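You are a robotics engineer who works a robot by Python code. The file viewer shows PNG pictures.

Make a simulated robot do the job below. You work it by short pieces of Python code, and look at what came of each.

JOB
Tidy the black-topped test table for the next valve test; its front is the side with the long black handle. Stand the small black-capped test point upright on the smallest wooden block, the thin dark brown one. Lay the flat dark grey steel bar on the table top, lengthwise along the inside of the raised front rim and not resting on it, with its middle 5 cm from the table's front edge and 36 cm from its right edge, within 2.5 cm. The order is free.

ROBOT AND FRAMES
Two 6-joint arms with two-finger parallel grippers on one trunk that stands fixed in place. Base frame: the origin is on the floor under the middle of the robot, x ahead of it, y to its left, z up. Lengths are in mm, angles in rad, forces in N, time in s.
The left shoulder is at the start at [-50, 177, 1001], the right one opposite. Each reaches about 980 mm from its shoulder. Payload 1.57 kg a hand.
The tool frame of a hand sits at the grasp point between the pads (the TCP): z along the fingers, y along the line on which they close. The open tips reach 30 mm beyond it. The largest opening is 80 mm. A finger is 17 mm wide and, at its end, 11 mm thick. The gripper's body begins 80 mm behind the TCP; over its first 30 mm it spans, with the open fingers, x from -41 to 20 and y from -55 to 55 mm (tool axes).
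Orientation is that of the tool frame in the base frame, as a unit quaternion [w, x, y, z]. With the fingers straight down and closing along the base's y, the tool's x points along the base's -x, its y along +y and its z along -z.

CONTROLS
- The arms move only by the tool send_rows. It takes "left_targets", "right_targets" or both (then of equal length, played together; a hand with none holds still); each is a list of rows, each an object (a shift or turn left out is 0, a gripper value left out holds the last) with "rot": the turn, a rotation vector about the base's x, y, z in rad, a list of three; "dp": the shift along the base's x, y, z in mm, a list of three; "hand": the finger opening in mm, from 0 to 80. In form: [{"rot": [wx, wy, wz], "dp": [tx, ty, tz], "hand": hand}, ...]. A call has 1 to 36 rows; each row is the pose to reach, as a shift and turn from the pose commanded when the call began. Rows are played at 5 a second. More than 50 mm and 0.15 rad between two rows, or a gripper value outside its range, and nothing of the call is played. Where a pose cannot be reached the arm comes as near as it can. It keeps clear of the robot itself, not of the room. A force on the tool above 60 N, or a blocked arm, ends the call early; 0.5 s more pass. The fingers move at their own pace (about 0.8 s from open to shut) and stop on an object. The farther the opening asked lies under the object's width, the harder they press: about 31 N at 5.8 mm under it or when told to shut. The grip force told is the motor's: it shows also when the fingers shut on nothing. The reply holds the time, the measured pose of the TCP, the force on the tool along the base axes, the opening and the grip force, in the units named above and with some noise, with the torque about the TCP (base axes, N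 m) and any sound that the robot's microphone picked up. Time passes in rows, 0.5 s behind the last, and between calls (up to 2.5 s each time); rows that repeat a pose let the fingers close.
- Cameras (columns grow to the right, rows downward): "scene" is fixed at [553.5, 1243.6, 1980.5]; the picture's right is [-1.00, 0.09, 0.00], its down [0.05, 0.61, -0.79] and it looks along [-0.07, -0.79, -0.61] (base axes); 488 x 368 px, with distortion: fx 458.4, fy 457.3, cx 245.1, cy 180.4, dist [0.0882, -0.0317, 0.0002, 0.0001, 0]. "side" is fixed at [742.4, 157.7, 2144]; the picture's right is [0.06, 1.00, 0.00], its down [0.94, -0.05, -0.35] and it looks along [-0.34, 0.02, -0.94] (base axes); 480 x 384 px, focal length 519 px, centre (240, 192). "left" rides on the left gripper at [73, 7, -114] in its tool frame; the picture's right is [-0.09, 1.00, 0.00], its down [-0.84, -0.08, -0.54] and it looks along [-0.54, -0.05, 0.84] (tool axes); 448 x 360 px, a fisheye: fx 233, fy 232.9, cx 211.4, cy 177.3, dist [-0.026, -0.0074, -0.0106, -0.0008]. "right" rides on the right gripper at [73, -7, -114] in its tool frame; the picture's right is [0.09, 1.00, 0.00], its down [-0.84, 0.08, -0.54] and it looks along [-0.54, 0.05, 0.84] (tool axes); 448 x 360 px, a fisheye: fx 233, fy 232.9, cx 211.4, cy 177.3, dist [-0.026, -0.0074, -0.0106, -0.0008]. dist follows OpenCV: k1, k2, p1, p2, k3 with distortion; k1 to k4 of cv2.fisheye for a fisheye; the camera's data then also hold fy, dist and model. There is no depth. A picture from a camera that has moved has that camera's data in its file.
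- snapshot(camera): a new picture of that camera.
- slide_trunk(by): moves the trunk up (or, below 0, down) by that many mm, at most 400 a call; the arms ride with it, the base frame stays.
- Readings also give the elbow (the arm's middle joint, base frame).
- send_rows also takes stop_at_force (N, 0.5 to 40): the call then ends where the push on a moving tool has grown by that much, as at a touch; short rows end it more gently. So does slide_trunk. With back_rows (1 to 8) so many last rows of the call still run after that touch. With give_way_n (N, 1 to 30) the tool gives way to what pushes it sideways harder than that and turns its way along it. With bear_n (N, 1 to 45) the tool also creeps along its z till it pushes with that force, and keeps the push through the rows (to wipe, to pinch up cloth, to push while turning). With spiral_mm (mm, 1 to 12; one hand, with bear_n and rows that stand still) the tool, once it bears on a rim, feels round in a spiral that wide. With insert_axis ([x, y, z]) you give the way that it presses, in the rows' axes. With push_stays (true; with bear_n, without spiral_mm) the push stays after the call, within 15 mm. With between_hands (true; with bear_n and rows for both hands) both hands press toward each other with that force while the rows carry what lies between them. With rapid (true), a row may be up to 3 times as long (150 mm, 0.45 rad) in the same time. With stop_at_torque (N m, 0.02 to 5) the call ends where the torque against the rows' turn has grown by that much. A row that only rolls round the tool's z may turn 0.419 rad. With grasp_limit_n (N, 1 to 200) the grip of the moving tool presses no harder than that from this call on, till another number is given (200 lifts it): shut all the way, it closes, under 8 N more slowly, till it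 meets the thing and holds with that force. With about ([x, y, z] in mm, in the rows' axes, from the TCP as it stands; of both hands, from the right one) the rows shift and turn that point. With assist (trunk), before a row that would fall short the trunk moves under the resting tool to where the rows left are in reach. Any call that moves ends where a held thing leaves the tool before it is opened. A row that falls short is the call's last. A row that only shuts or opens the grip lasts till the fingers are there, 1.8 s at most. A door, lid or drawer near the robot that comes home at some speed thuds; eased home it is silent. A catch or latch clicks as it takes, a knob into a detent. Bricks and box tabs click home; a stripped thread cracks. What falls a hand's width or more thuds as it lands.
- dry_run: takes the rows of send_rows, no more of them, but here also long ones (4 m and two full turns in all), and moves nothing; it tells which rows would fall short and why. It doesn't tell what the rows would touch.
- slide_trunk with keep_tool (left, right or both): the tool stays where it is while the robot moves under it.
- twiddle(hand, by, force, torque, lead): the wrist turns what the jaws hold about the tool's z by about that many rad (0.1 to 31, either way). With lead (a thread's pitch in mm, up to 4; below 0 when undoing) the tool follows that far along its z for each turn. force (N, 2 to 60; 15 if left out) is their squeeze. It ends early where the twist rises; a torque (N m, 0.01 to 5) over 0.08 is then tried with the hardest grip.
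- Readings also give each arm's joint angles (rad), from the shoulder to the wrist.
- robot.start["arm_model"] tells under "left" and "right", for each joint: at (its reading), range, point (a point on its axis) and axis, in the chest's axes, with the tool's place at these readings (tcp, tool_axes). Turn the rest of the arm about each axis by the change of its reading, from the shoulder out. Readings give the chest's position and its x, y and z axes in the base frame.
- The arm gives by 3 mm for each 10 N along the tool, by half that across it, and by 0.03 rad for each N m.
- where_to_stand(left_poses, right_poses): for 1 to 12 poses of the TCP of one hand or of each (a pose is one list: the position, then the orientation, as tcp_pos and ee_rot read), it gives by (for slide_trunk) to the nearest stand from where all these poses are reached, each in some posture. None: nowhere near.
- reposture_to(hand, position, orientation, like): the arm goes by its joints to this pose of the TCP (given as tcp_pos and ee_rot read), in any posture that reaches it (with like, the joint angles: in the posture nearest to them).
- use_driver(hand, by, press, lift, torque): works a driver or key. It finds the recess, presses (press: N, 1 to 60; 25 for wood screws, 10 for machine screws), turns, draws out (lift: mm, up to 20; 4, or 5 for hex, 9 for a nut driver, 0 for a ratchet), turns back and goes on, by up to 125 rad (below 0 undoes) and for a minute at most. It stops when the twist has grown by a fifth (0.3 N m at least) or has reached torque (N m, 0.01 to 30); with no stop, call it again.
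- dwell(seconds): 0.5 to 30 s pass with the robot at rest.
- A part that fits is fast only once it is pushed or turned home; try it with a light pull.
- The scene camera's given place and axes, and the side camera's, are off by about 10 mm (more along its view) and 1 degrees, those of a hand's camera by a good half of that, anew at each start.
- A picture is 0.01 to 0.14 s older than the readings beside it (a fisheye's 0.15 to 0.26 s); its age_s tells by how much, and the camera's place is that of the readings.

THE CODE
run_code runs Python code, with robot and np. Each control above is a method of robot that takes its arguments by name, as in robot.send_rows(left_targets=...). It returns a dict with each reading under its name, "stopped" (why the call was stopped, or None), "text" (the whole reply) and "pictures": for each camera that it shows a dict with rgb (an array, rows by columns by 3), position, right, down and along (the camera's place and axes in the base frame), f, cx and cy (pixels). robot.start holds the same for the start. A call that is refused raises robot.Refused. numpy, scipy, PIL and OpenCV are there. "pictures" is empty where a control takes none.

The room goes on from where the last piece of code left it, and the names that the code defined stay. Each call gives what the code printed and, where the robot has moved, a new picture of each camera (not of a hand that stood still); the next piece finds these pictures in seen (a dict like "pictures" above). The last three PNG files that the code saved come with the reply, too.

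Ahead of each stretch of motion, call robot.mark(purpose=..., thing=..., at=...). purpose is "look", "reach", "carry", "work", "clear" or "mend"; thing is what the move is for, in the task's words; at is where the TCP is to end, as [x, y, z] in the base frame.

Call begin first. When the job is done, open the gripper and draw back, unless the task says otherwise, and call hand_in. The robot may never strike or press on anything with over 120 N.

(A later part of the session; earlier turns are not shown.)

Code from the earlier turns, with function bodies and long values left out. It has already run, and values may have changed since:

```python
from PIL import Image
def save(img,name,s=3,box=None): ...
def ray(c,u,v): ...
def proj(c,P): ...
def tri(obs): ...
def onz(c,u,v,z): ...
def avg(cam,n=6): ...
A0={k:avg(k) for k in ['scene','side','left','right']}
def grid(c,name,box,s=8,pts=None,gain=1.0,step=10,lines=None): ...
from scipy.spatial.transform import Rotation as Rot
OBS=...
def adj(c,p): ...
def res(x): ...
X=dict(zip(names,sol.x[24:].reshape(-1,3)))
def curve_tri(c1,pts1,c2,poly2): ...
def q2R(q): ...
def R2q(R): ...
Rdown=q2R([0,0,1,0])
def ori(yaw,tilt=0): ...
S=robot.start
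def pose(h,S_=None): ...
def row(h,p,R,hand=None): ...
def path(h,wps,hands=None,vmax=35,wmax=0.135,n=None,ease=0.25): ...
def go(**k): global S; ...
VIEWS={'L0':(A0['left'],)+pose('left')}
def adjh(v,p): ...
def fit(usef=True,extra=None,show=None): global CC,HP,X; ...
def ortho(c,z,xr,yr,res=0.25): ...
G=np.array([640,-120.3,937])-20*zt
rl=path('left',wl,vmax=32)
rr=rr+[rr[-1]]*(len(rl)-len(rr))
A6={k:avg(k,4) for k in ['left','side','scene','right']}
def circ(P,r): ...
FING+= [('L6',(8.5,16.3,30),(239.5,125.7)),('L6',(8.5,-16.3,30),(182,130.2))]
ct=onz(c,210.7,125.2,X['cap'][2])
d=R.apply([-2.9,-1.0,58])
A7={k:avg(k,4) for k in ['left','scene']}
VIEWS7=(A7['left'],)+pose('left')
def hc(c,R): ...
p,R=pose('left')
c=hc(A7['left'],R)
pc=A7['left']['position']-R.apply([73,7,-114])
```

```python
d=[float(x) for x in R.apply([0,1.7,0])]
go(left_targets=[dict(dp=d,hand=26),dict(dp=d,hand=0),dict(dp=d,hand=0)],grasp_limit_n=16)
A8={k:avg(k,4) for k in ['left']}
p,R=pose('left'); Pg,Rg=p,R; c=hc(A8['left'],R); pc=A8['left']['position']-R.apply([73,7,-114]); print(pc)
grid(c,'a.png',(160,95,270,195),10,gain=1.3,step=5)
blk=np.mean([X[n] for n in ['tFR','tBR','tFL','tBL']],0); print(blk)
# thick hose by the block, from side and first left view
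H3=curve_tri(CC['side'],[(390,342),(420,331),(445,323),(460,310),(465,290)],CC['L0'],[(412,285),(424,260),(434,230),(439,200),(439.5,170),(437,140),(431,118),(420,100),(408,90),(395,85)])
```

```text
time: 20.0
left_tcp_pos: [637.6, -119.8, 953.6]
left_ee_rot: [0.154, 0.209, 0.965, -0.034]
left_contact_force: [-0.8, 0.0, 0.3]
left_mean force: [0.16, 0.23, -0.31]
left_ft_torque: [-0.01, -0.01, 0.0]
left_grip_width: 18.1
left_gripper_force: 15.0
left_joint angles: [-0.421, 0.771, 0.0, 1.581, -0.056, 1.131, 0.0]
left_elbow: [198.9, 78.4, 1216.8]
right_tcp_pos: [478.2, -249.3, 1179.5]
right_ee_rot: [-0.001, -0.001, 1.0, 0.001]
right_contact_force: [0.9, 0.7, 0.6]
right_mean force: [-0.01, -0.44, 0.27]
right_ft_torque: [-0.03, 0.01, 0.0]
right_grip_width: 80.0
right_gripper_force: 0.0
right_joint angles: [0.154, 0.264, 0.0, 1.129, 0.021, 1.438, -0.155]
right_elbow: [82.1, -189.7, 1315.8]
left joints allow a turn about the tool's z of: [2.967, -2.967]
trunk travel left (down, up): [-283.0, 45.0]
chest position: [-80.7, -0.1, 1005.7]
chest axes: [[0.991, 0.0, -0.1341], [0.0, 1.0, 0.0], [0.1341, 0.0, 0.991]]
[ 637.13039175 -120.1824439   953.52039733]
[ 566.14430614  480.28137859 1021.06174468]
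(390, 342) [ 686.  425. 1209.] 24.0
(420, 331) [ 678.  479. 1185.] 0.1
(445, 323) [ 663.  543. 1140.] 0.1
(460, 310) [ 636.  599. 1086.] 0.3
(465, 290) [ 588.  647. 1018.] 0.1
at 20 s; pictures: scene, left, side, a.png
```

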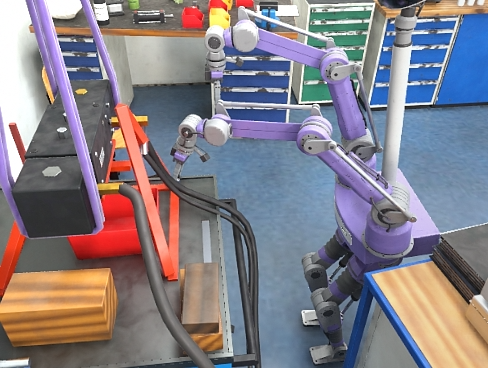

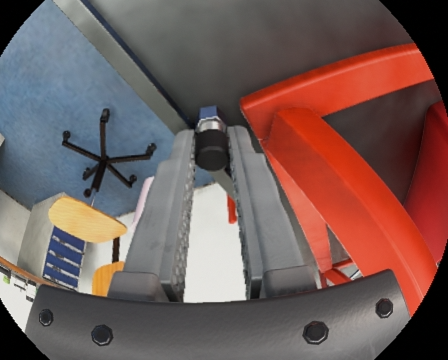

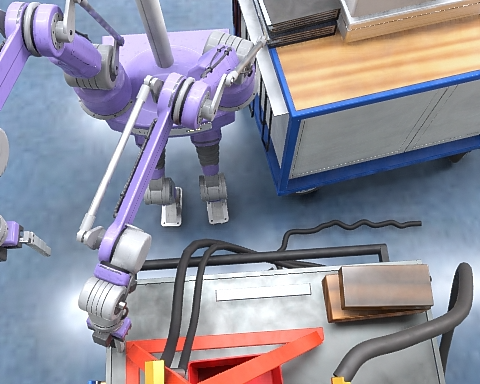

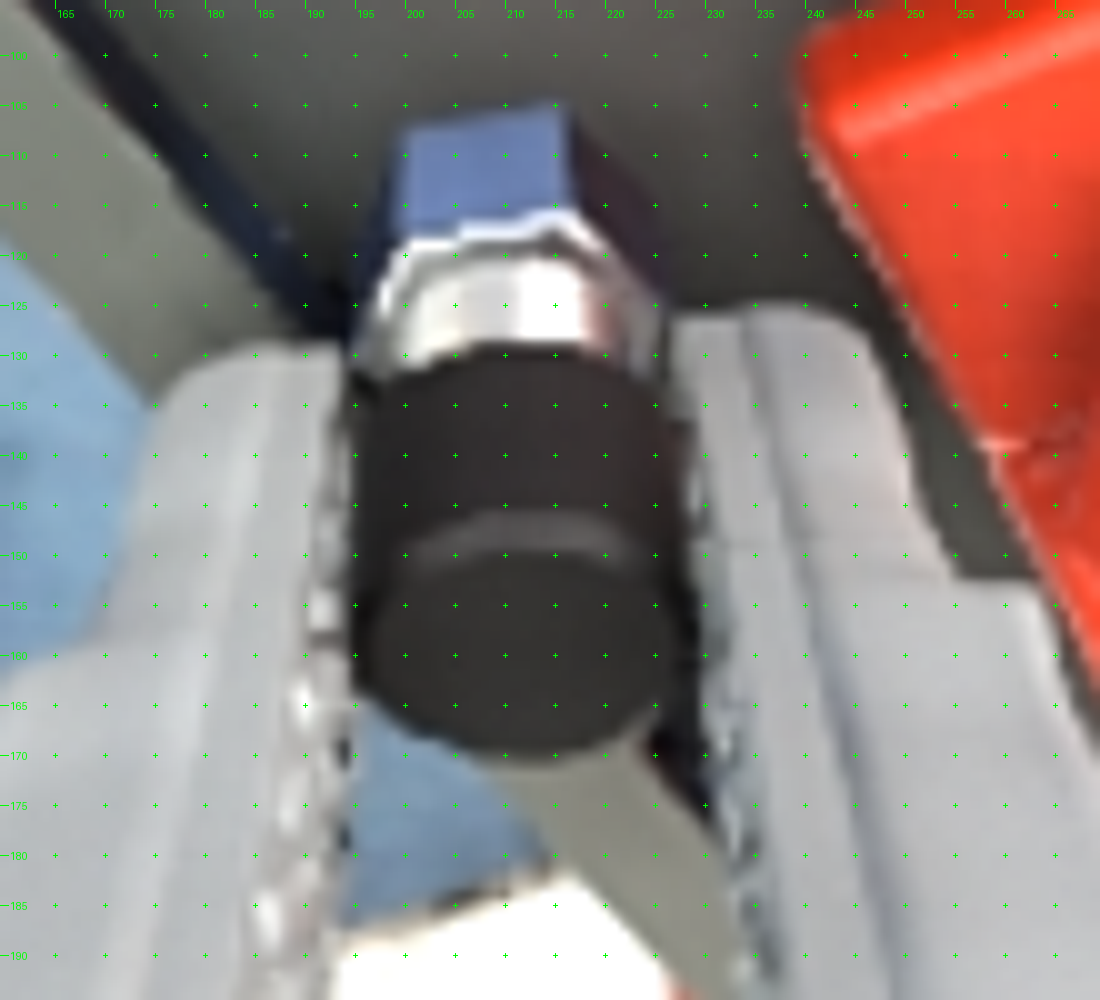

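```python
print(tri([(CC['side'],293,117),(CC['scene'],366,273)]),tri([(CC['side'],269,27),(CC['scene'],440,237)]))
def Z(a): return Rot.from_euler('z',a,degrees=True)*Rg
wl=[([633,-119,990],Z(0)),([595,-75,1060],Z(4)),([562,50,1095],Z(14)),([552,260,1112],Z(32)),([555,430,1110],Z(45)),([557,468,1080],Z(48))]
rl=path('left',wl,vmax=36); print(len(rl)); print(np.round([np.array(r['dp'])+Pg for r in rl]))
t=robot.dry_run(left_targets=rl)['text']; print(t)
if t.startswith('every row'):
    robot.mark(purpose='carry',thing='small black-capped test point',at=[557,468,1066])
    go(left_targets=rl)
    A9={k:avg(k,4) for k in ['left','scene','side']}
    VIEWS['L9']=(A9['left'],)+pose('left')
    c=adjh('L9',HP)
    grid(c,'a.png',(0,0,448,360),3,step=20,pts=[proj(c,X[n]) for n in ['tFR','tBR','tFL','tBL']])
    grid(c,'b.png',(160,95,270,195),10,gain=1.3,step=5)
```

```text
(array([ 62.99206437, 342.87999517, 873.31706702]), [array([-0.2, -1.8]), array([-1.5,  0.7])]) (array([-170.01846831,  293.10970838,  961.68785038]), [array([-0.1, -1.5]), array([-1.2,  0.7])])
26
[[ 637. -120.  956.]
 [ 637. -120.  965.]
 [ 635. -119.  979.]
 [ 631. -118.  996.]
 [ 622. -111. 1018.]
 [ 608.  -94. 1043.]
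 [ 593.  -72. 1062.]
 [ 582.  -43. 1075.]
 [ 572.   -9. 1084.]
 [ 565.   28. 1092.]
 [ 561.   63. 1097.]
 [ 558.   97. 1101.]
 [ 556.  132. 1105.]
 [ 554.  168. 1108.]
 [ 553.  204. 1110.]
 [ 552.  239. 1112.]
 [ 552.  275. 1112.]
 [ 552.  312. 1112.]
 [ 553.  349. 1112.]
 [ 554.  384. 1111.]
 [ 554.  412. 1111.]
 [ 555.  434. 1109.]
 [ 556.  450. 1100.]
 [ 556.  460. 1089.]
 [ 557.  466. 1082.]
 [ 557.  468. 1080.]]
every row is in reach
time: 21.9
left_tcp_pos: [598.1, -81.1, 1053.3]
left_ee_rot: [0.156, 0.179, 0.971, -0.029]
left_contact_force: [0.0, -0.1, -0.3]
left_ft_torque: [-0.01, 0.04, 0.0]
left_grip_width: 1.9
left_gripper_force: 0.1
left_joint angles: [-0.403, 0.545, 0.0, 1.431, -0.066, 1.126, 0.045]
left_elbow: [149.7, 108.8, 1272.2]
right_tcp_pos: [478.6, -249.5, 1179.2]
right_ee_rot: [-0.001, -0.001, 1.0, 0.001]
right_contact_force: [-0.5, -0.3, -0.1]
right_ft_torque: [0.02, 0.04, -0.01]
right_grip_width: 80.0
right_gripper_force: 0.1
right_joint angles: [0.154, 0.264, 0.0, 1.129, 0.021, 1.438, -0.155]
right_elbow: [82.1, -189.7, 1315.8]
left joints allow a turn about the tool's z of: [2.967, -2.967]
trunk travel left (down, up): [-283.0, 45.0]
chest position: [-80.4, -0.4, 1005.7]
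chest axes: [[0.9909, 0.0001, -0.1345], [0.0, 1.0, 0.0003], [0.1345, -0.0003, 0.9909]]
stopped in row 7 (left hand): the held thing left the tool; the commanded pose is now the measured one
at 22 s; pictures: scene, left, side, a.png, b.png
```

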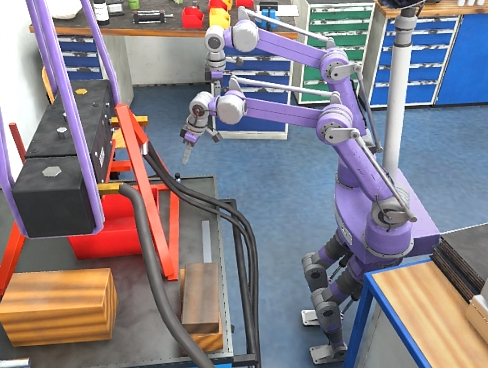

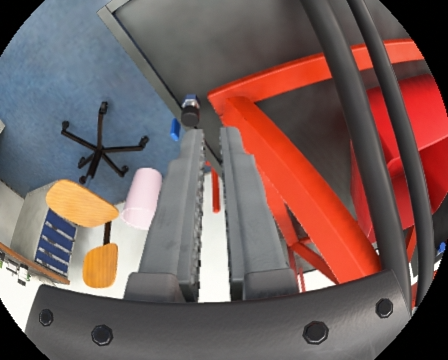

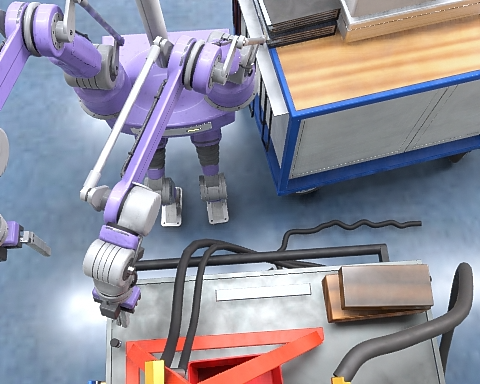

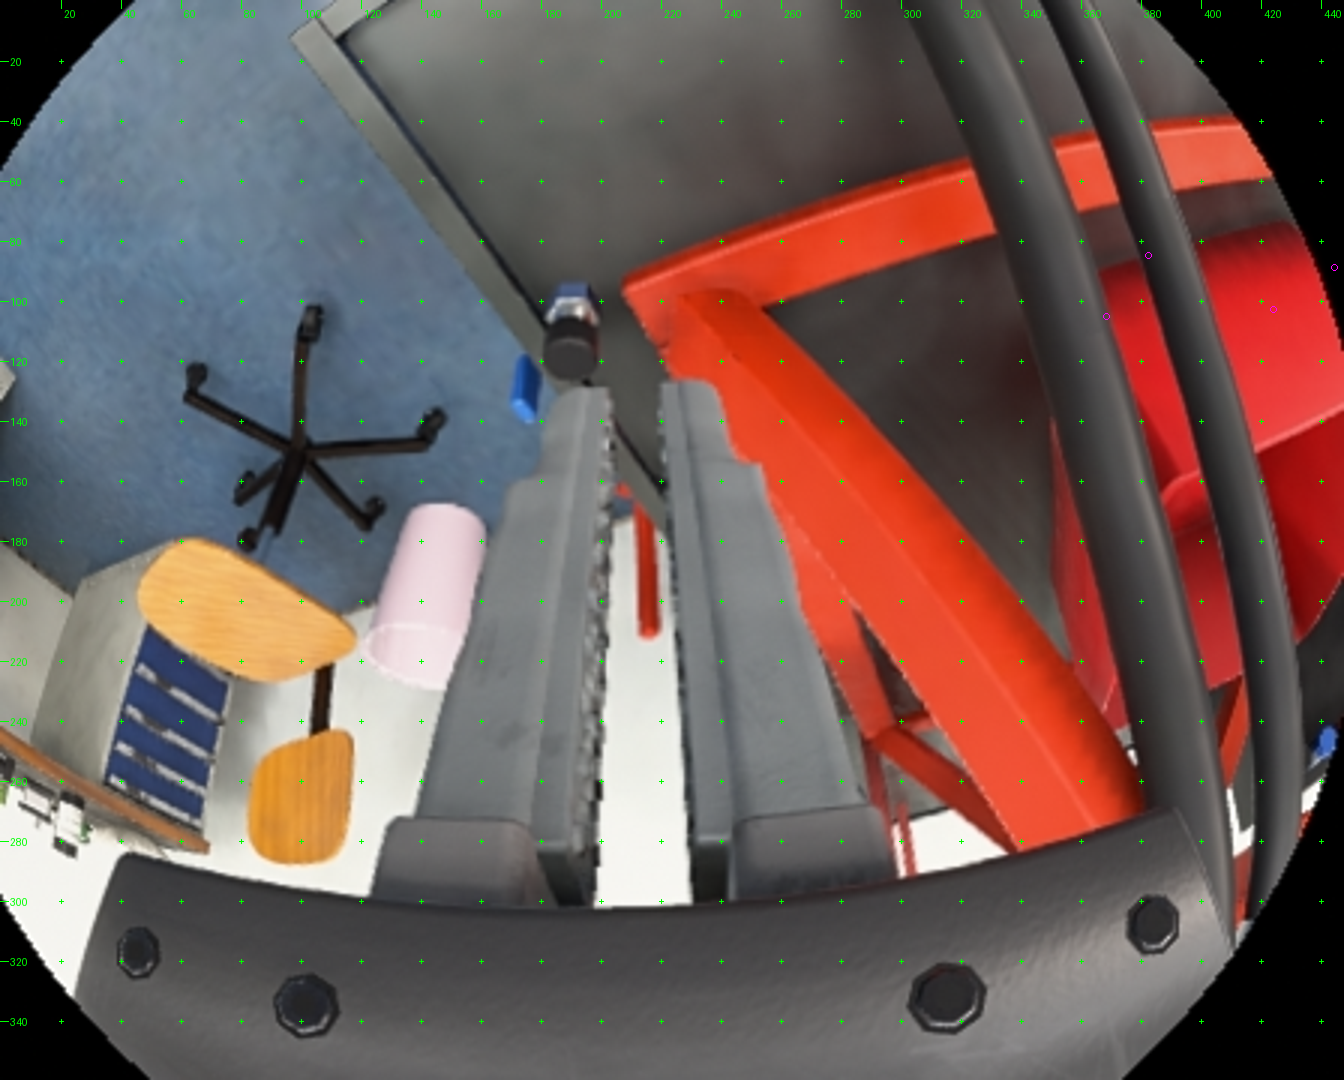

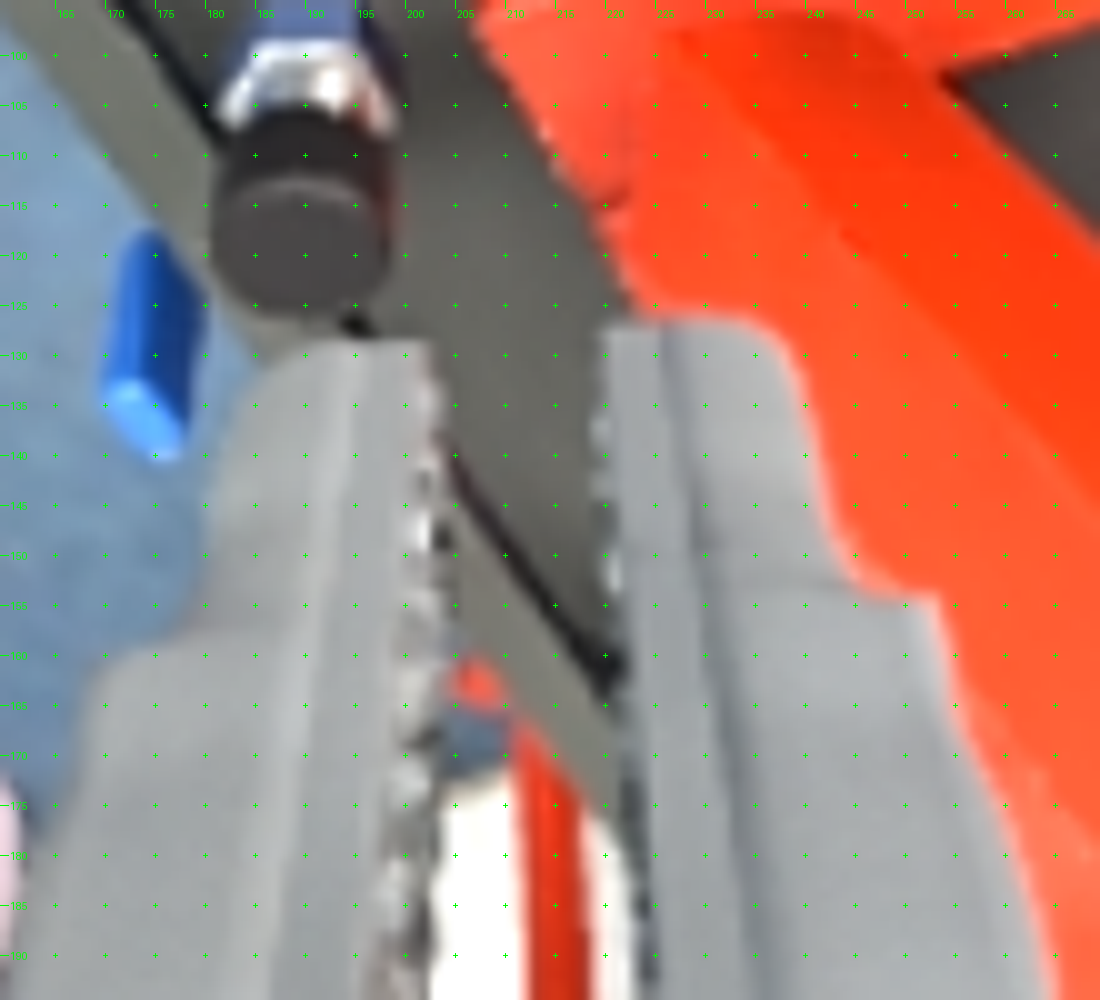

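```python
B={k:avg(k,10) for k in ['side','scene','left','right']}
def pair(a,b,box,s,name):
    ims=[np.asarray(x['rgb'],float)[box[1]:box[3],box[0]:box[2]] for x in (a,b)]
    ims.append(np.clip(128+3*(ims[1]-ims[0]),0,255))
    im=Image.fromarray(np.hstack(ims).astype(np.uint8)); im.resize((im.width*s,im.height*s),Image.BICUBIC).save(name)
pair(A0['side'],B['side'],(102,332,128,356),18,'a.png')
pair(A0['scene'],B['scene'],(165,165,191,189),18,'b.png')
c=adjh('L9',HP); print(onz(c,189.4,119,942.4), onz(c,207.3,97,917))
c=adjh('L6',HP); print(onz(c,210.7,125.2,942.4), onz(c,231.3,92.5,917))
c=hc(A7['left'],VIEWS7[2]); print(onz(c,214.7,158.5,942.4), onz(c,243,108.5,917))
c=hc(A8['left'],Rg); print(onz(c,212,158.3,942.4), onz(c,240.3,108.7,917))
save(B['scene']['rgb'],'c.png',5,(0,60,290,368))
```

```text
[ 641.16537911 -123.24109783  942.4       ] [ 640.18831737 -102.76309935  917.        ]
[ 640.31596844 -123.9840186   942.4       ] [ 636.25243067 -102.0352061   917.        ]
[ 643.60859336 -122.18098871  942.4       ] [ 638.88921186 -100.21019801  917.        ]
[ 643.19084913 -122.25360211  942.4       ] [ 638.66137275 -100.46458367  917.        ]
at 22 s; pictures: a.png, b.png, c.png
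```

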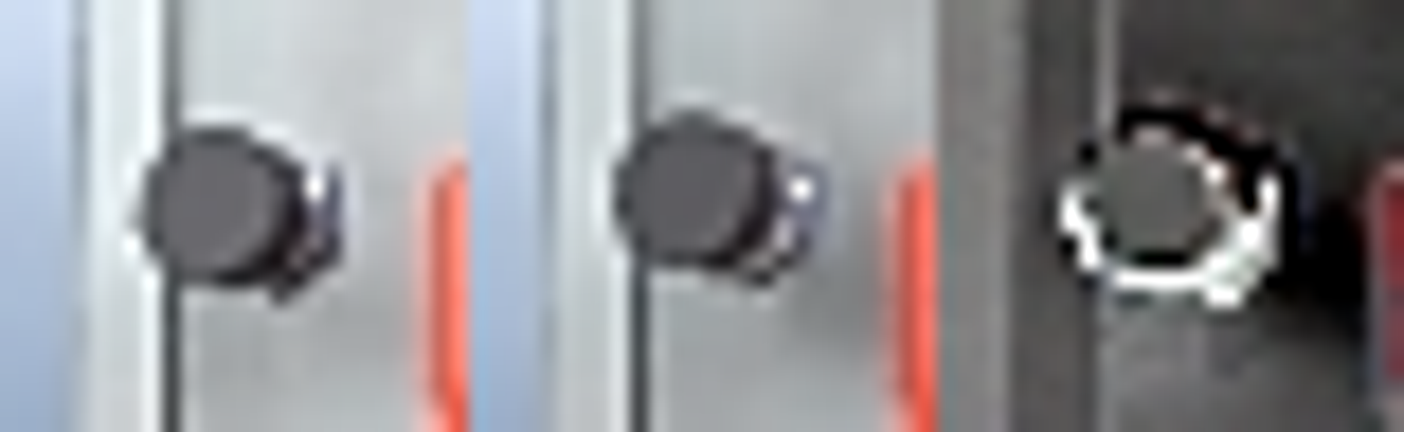

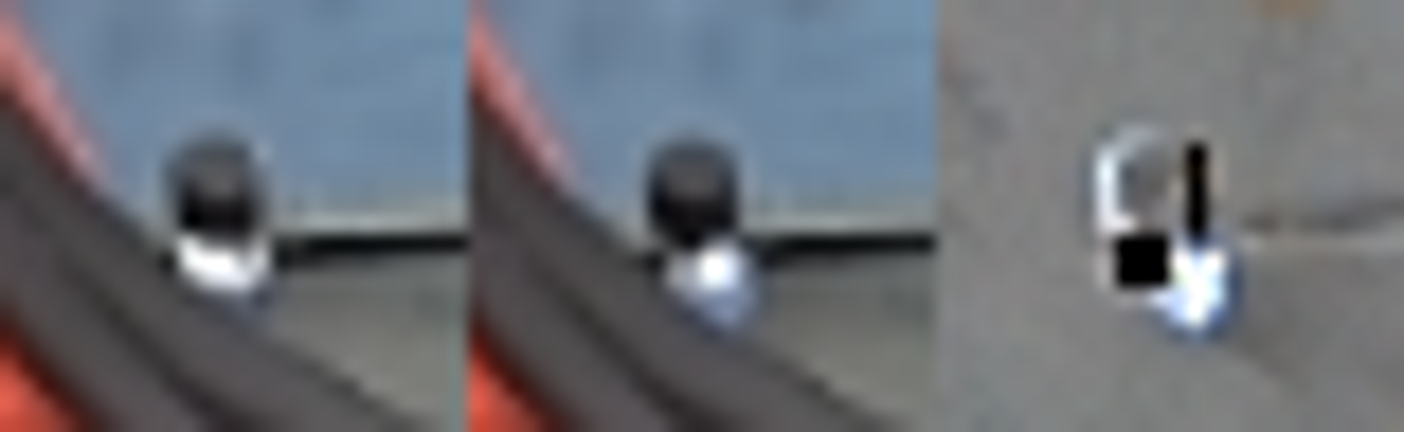

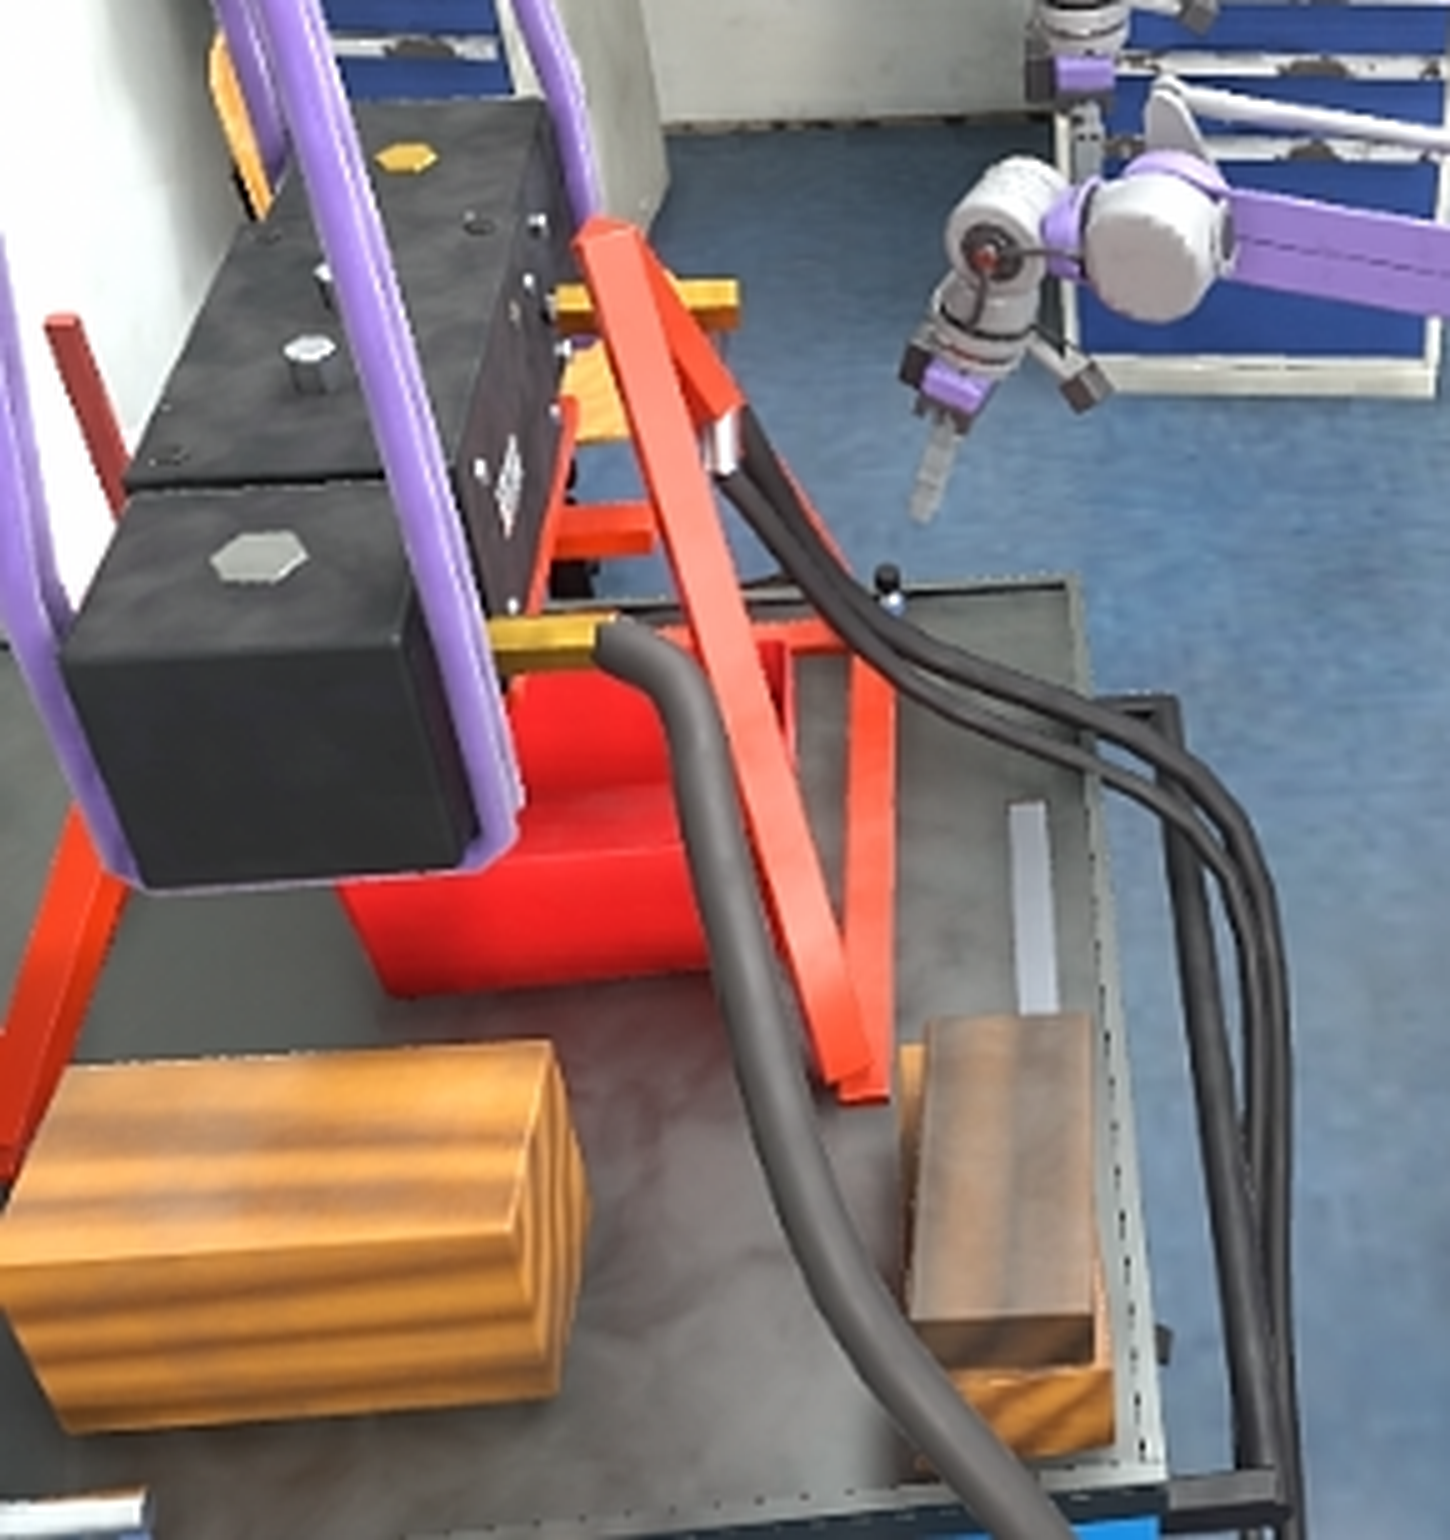

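```python
VIEWS.pop('L9')
G2=Pg+np.array([-1.7,0.8,-3]); zt=Rg.apply([0,0,1])
robot.mark(purpose='mend',thing='small black-capped test point',at=[float(x) for x in G2.round()])
rl=path('left',[(G2-55*zt,Rg),(G2-25*zt,Rg),(G2,Rg)],hands=32,vmax=18,ease=0.3); print(len(rl))
go(left_targets=rl,grasp_limit_n=200)
A10={k:avg(k,4) for k in ['left','scene']}
p,R=pose('left'); c=hc(A10['left'],R); pc=A10['left']['position']-R.apply([73,7,-114]); print(pc)
grid(c,'a.png',(160,95,270,195),10,gain=1.3,step=5)
grid(A10['scene'],'b.png',(155,140,205,200),14)
```

```text
10
time: 24.2
left_tcp_pos: [636.1, -118.2, 953.3]
left_ee_rot: [0.157, 0.207, 0.965, -0.033]
left_contact_force: [-0.7, 0.4, 4.4]
left_ft_torque: [0.05, -0.11, 0.03]
left_grip_width: 31.9
left_gripper_force: 0.5
left_joint angles: [-0.419, 0.759, 0.0, 1.592, -0.056, 1.127, -0.002]
left_elbow: [198.3, 81.2, 1218.2]
right_tcp_pos: [477.9, -249.3, 1179.6]
right_ee_rot: [0.0, -0.001, 1.0, 0.001]
right_contact_force: [-0.8, 0.4, 0.2]
right_ft_torque: [-0.06, -0.01, 0.0]
right_grip_width: 80.0
right_gripper_force: 0.0
right_joint angles: [0.154, 0.264, 0.0, 1.129, 0.021, 1.438, -0.155]
right_elbow: [82.1, -189.7, 1315.8]
left joints allow a turn about the tool's z of: [2.967, -2.967]
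trunk travel left (down, up): [-283.0, 45.0]
chest position: [-81.0, -0.1, 1005.8]
chest axes: [[0.991, 0.0, -0.1337], [0.0, 1.0, 0.0], [0.1337, 0.0, 0.991]]
[ 635.26566995 -118.17108856  953.98161254]
at 24 s; pictures: scene, left, side, a.png, b.png
```

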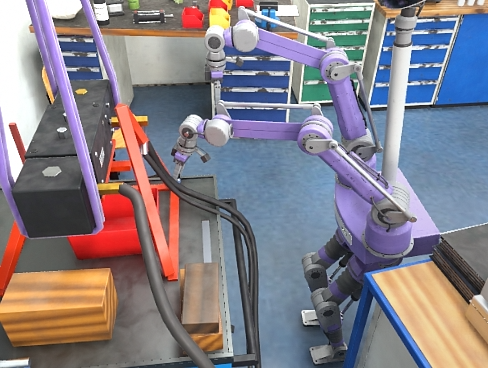

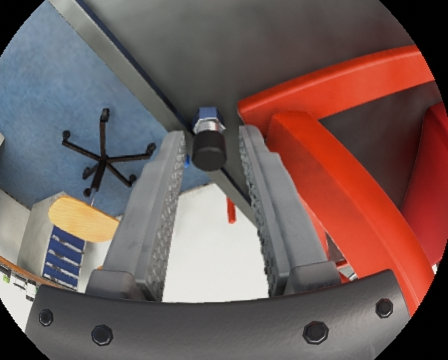

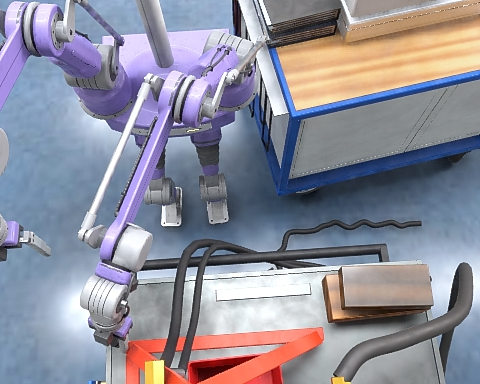

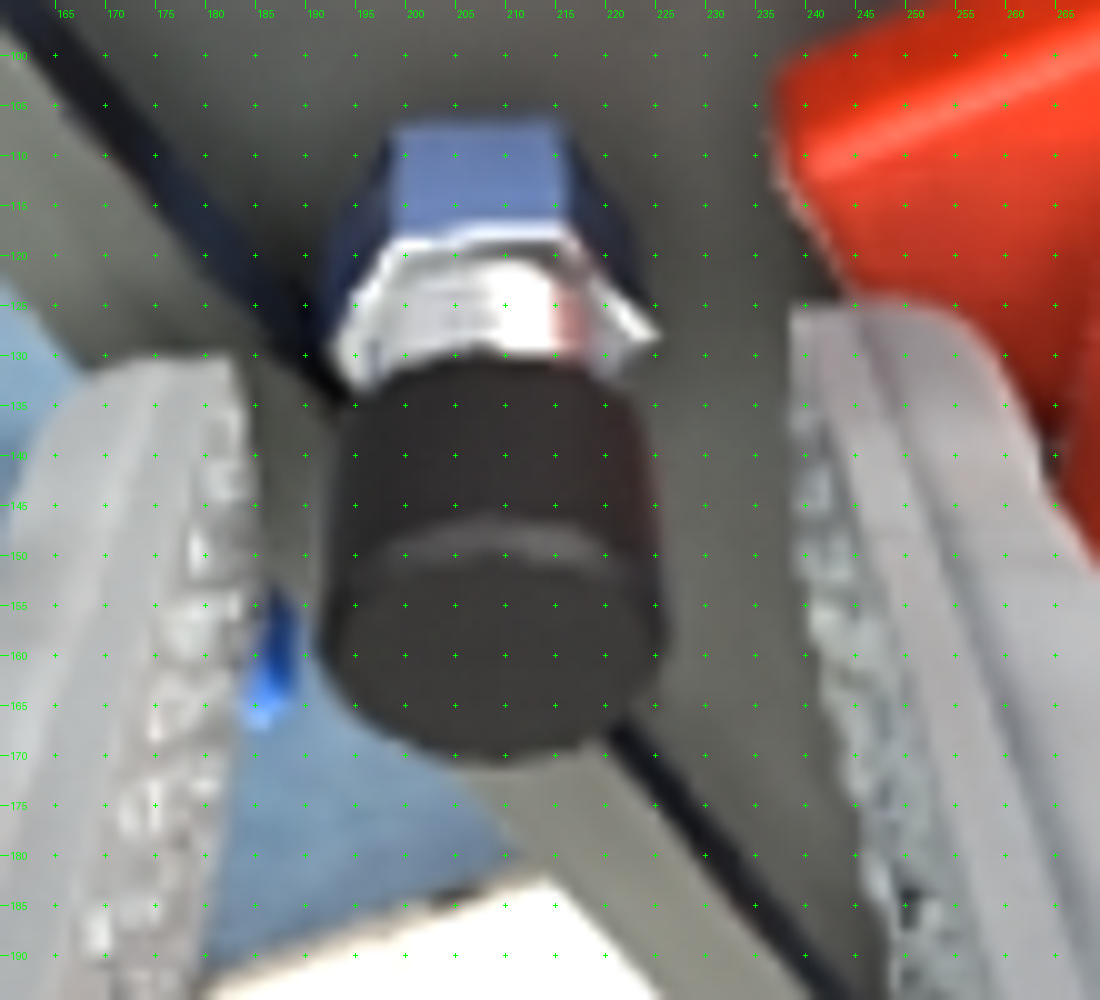

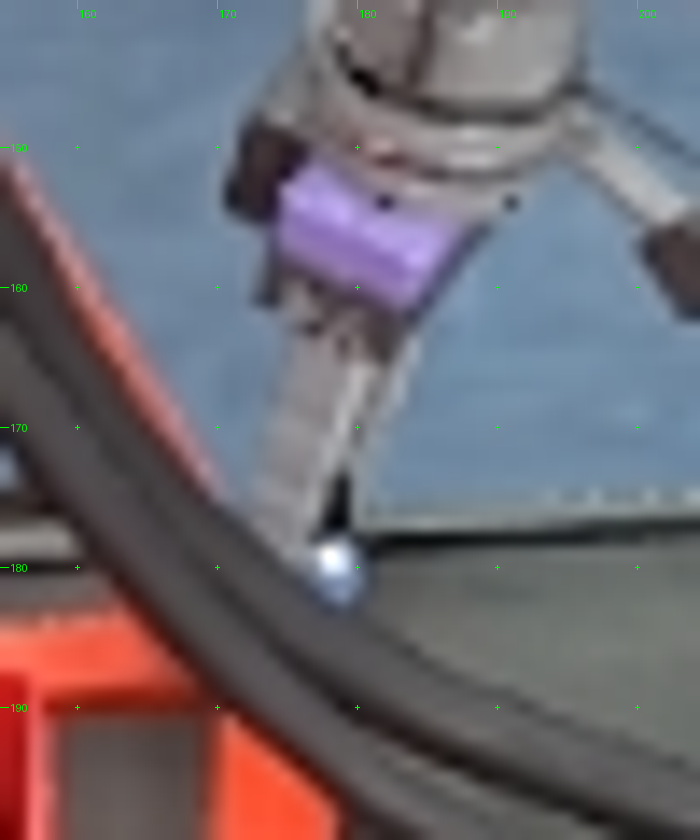

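```python
d=Rg.apply([0,-1.4,0])+[0,0,2.5]; d=[float(x) for x in d]
go(left_targets=[dict(dp=d,hand=32),dict(dp=d,hand=0),dict(dp=d,hand=0)])
A11=avg('left',3); Pg2,Rg2=pose('left'); pc2=A11['position']-Rg2.apply([73,7,-114]); print(pc2)
grid(A11,'a.png',(160,95,270,195),8,gain=1.3,step=5)
if 14<S['left_grip_width']<22:
    robot.mark(purpose='carry',thing='small black-capped test point',at=[557,468,1066])
    go(left_targets=[dict(dp=[0,0,z],hand=0) for z in (2,5,9)],stop_at_force=10)
    A12=avg('left',3); grid(A12,'b.png',(160,95,270,195),8,gain=1.3,step=5)
```

```text
time: 25.3
left_tcp_pos: [635.3, -119.6, 953.5]
left_ee_rot: [0.157, 0.207, 0.965, -0.033]
left_contact_force: [0.6, -0.2, -1.0]
left_mean force: [0.27, -0.52, 0.19]
left_ft_torque: [0.02, -0.01, 0.0]
left_grip_width: 16.9
left_gripper_force: 30.7
left_joint angles: [-0.422, 0.757, 0.0, 1.59, -0.059, 1.126, 0.003]
left_elbow: [195.1, 81.2, 1220.3]
right_tcp_pos: [478.3, -249.3, 1179.5]
right_ee_rot: [-0.001, -0.001, 1.0, 0.001]
right_contact_force: [0.4, -0.4, 0.5]
right_mean force: [-0.29, 0.12, -0.18]
right_ft_torque: [-0.02, 0.02, 0.01]
right_grip_width: 80.0
right_gripper_force: 0.1
right_joint angles: [0.154, 0.264, 0.0, 1.129, 0.021, 1.438, -0.155]
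right_elbow: [82.1, -189.7, 1315.8]
left joints allow a turn about the tool's z of: [2.967, -2.967]
trunk travel left (down, up): [-283.0, 45.0]
chest position: [-80.7, -0.1, 1005.7]
chest axes: [[0.991, 0.0, -0.1342], [0.0, 1.0, 0.0], [0.1342, 0.0, 0.991]]
[ 633.76566995 -120.07108856  954.98161254]
time: 26.3
left_tcp_pos: [635.9, -119.1, 963.2]
left_ee_rot: [0.157, 0.207, 0.965, -0.033]
left_contact_force: [0.1, 0.6, -0.9]
left_ft_torque: [0.01, 0.0, 0.02]
left_grip_width: 16.9
left_gripper_force: 30.8
left_joint angles: [-0.424, 0.754, 0.0, 1.566, -0.059, 1.127, 0.003]
left_elbow: [192.9, 76.6, 1221.0]
right_tcp_pos: [478.2, -249.3, 1179.5]
right_ee_rot: [-0.001, -0.001, 1.0, 0.001]
right_contact_force: [0.0, 0.0, -0.2]
right_ft_torque: [-0.04, 0.01, 0.0]
right_grip_width: 80.0
right_gripper_force: 0.1
right_joint angles: [0.154, 0.264, 0.0, 1.129, 0.021, 1.438, -0.155]
right_elbow: [82.1, -189.7, 1315.8]
left joints allow a turn about the tool's z of: [2.967, -2.967]
trunk travel left (down, up): [-283.0, 45.0]
chest position: [-80.7, -0.1, 1005.7]
chest axes: [[0.991, 0.0, -0.1341], [0.0, 1.0, 0.0], [0.1341, 0.0, 0.991]]
at 26 s; pictures: scene, left, side, a.png, b.png
```

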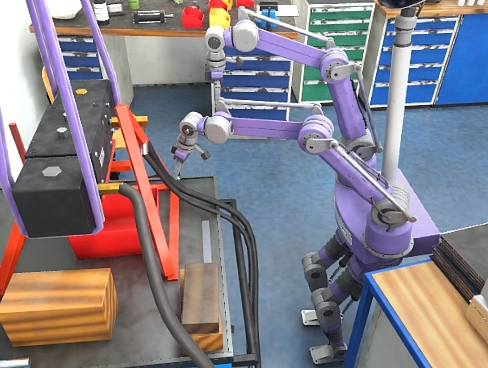

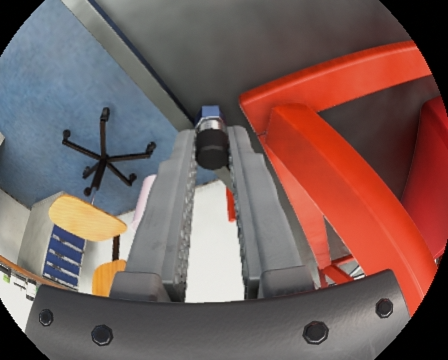

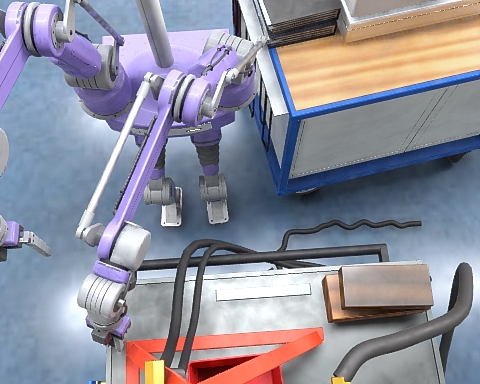

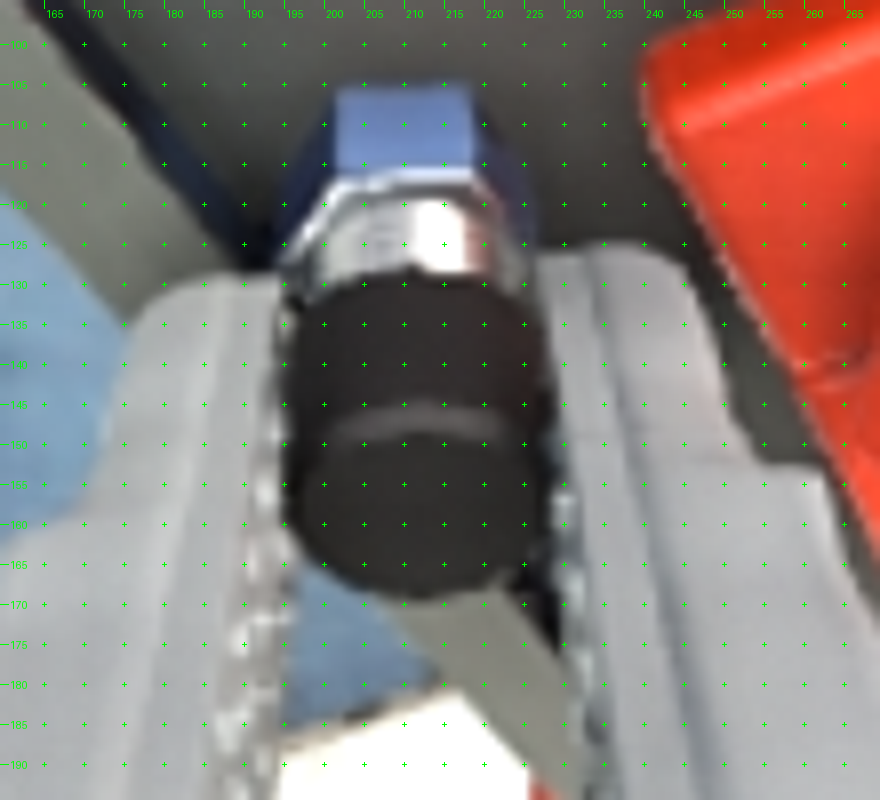

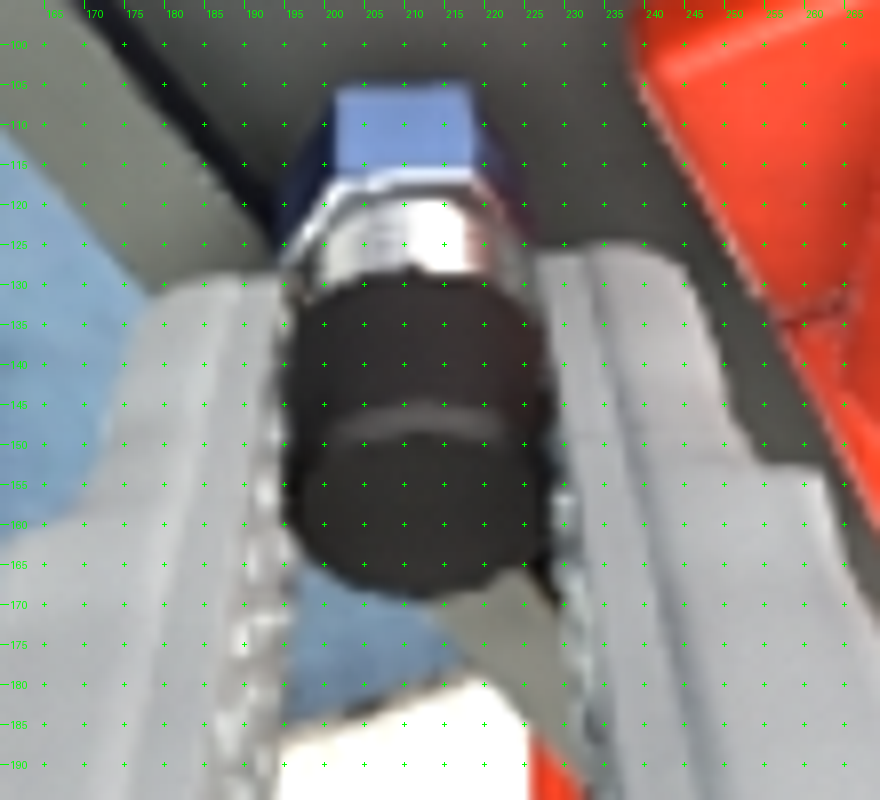

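```python
def Z(a): return Rot.from_euler('z',a,degrees=True)*Rg2
wl=[([628,-116,995],Z(0)),([590,-72,1060],Z(4)),([562,50,1092],Z(14)),([552,260,1108],Z(32)),([555,430,1106],Z(45)),([557,468,1082],Z(48))]
rl=path('left',wl,hands=0,vmax=32); print(len(rl))
t=robot.dry_run(left_targets=rl)['text']; print(t)
if t.startswith('every row'):
    robot.mark(purpose='carry',thing='small black-capped test point',at=[557,468,1066])
    go(left_targets=rl)
    A9={k:avg(k,4) for k in ['left','scene','side']}
    VIEWS['L9']=(A9['left'],)+pose('left')
    c=adjh('L9',HP)
    grid(c,'a.png',(0,0,448,360),3,step=20,pts=[proj(c,X[n]) for n in ['tFR','tBR','tFL','tBL']])
    grid(c,'b.png',(160,95,270,195),8,gain=1.3,step=5)
    grid(A9['scene'],'c.png',(170,230,250,330),9)
```

```text
29
every row is in reach
time: 32.3
left_tcp_pos: [557.3, 469.6, 1080.8]
left_ee_rot: [0.155, -0.2, 0.967, 0.033]
left_contact_force: [0.3, 0.4, -0.7]
left_ft_torque: [-0.02, 0.03, -0.03]
left_grip_width: 16.9
left_gripper_force: 30.9
left_joint angles: [0.487, 0.464, 0.0, 1.405, 0.093, 1.133, -0.091]
left_elbow: [123.8, 249.1, 1285.6]
right_tcp_pos: [478.3, -249.2, 1179.5]
right_ee_rot: [-0.001, -0.001, 1.0, 0.001]
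right_contact_force: [-0.3, 0.1, -0.5]
right_ft_torque: [0.0, -0.01, 0.0]
right_grip_width: 80.0
right_gripper_force: 0.0
right_joint angles: [0.154, 0.264, 0.0, 1.129, 0.021, 1.438, -0.155]
right_elbow: [82.1, -189.7, 1315.8]
left joints allow a turn about the tool's z of: [2.793, -2.967]
trunk travel left (down, up): [-283.0, 45.0]
chest position: [-80.7, 0.0, 1005.7]
chest axes: [[0.991, 0.0, -0.1342], [0.0, 1.0, -0.0001], [0.1342, 0.0001, 0.991]]
at 32 s; pictures: scene, left, side, a.png, b.png, c.png
```

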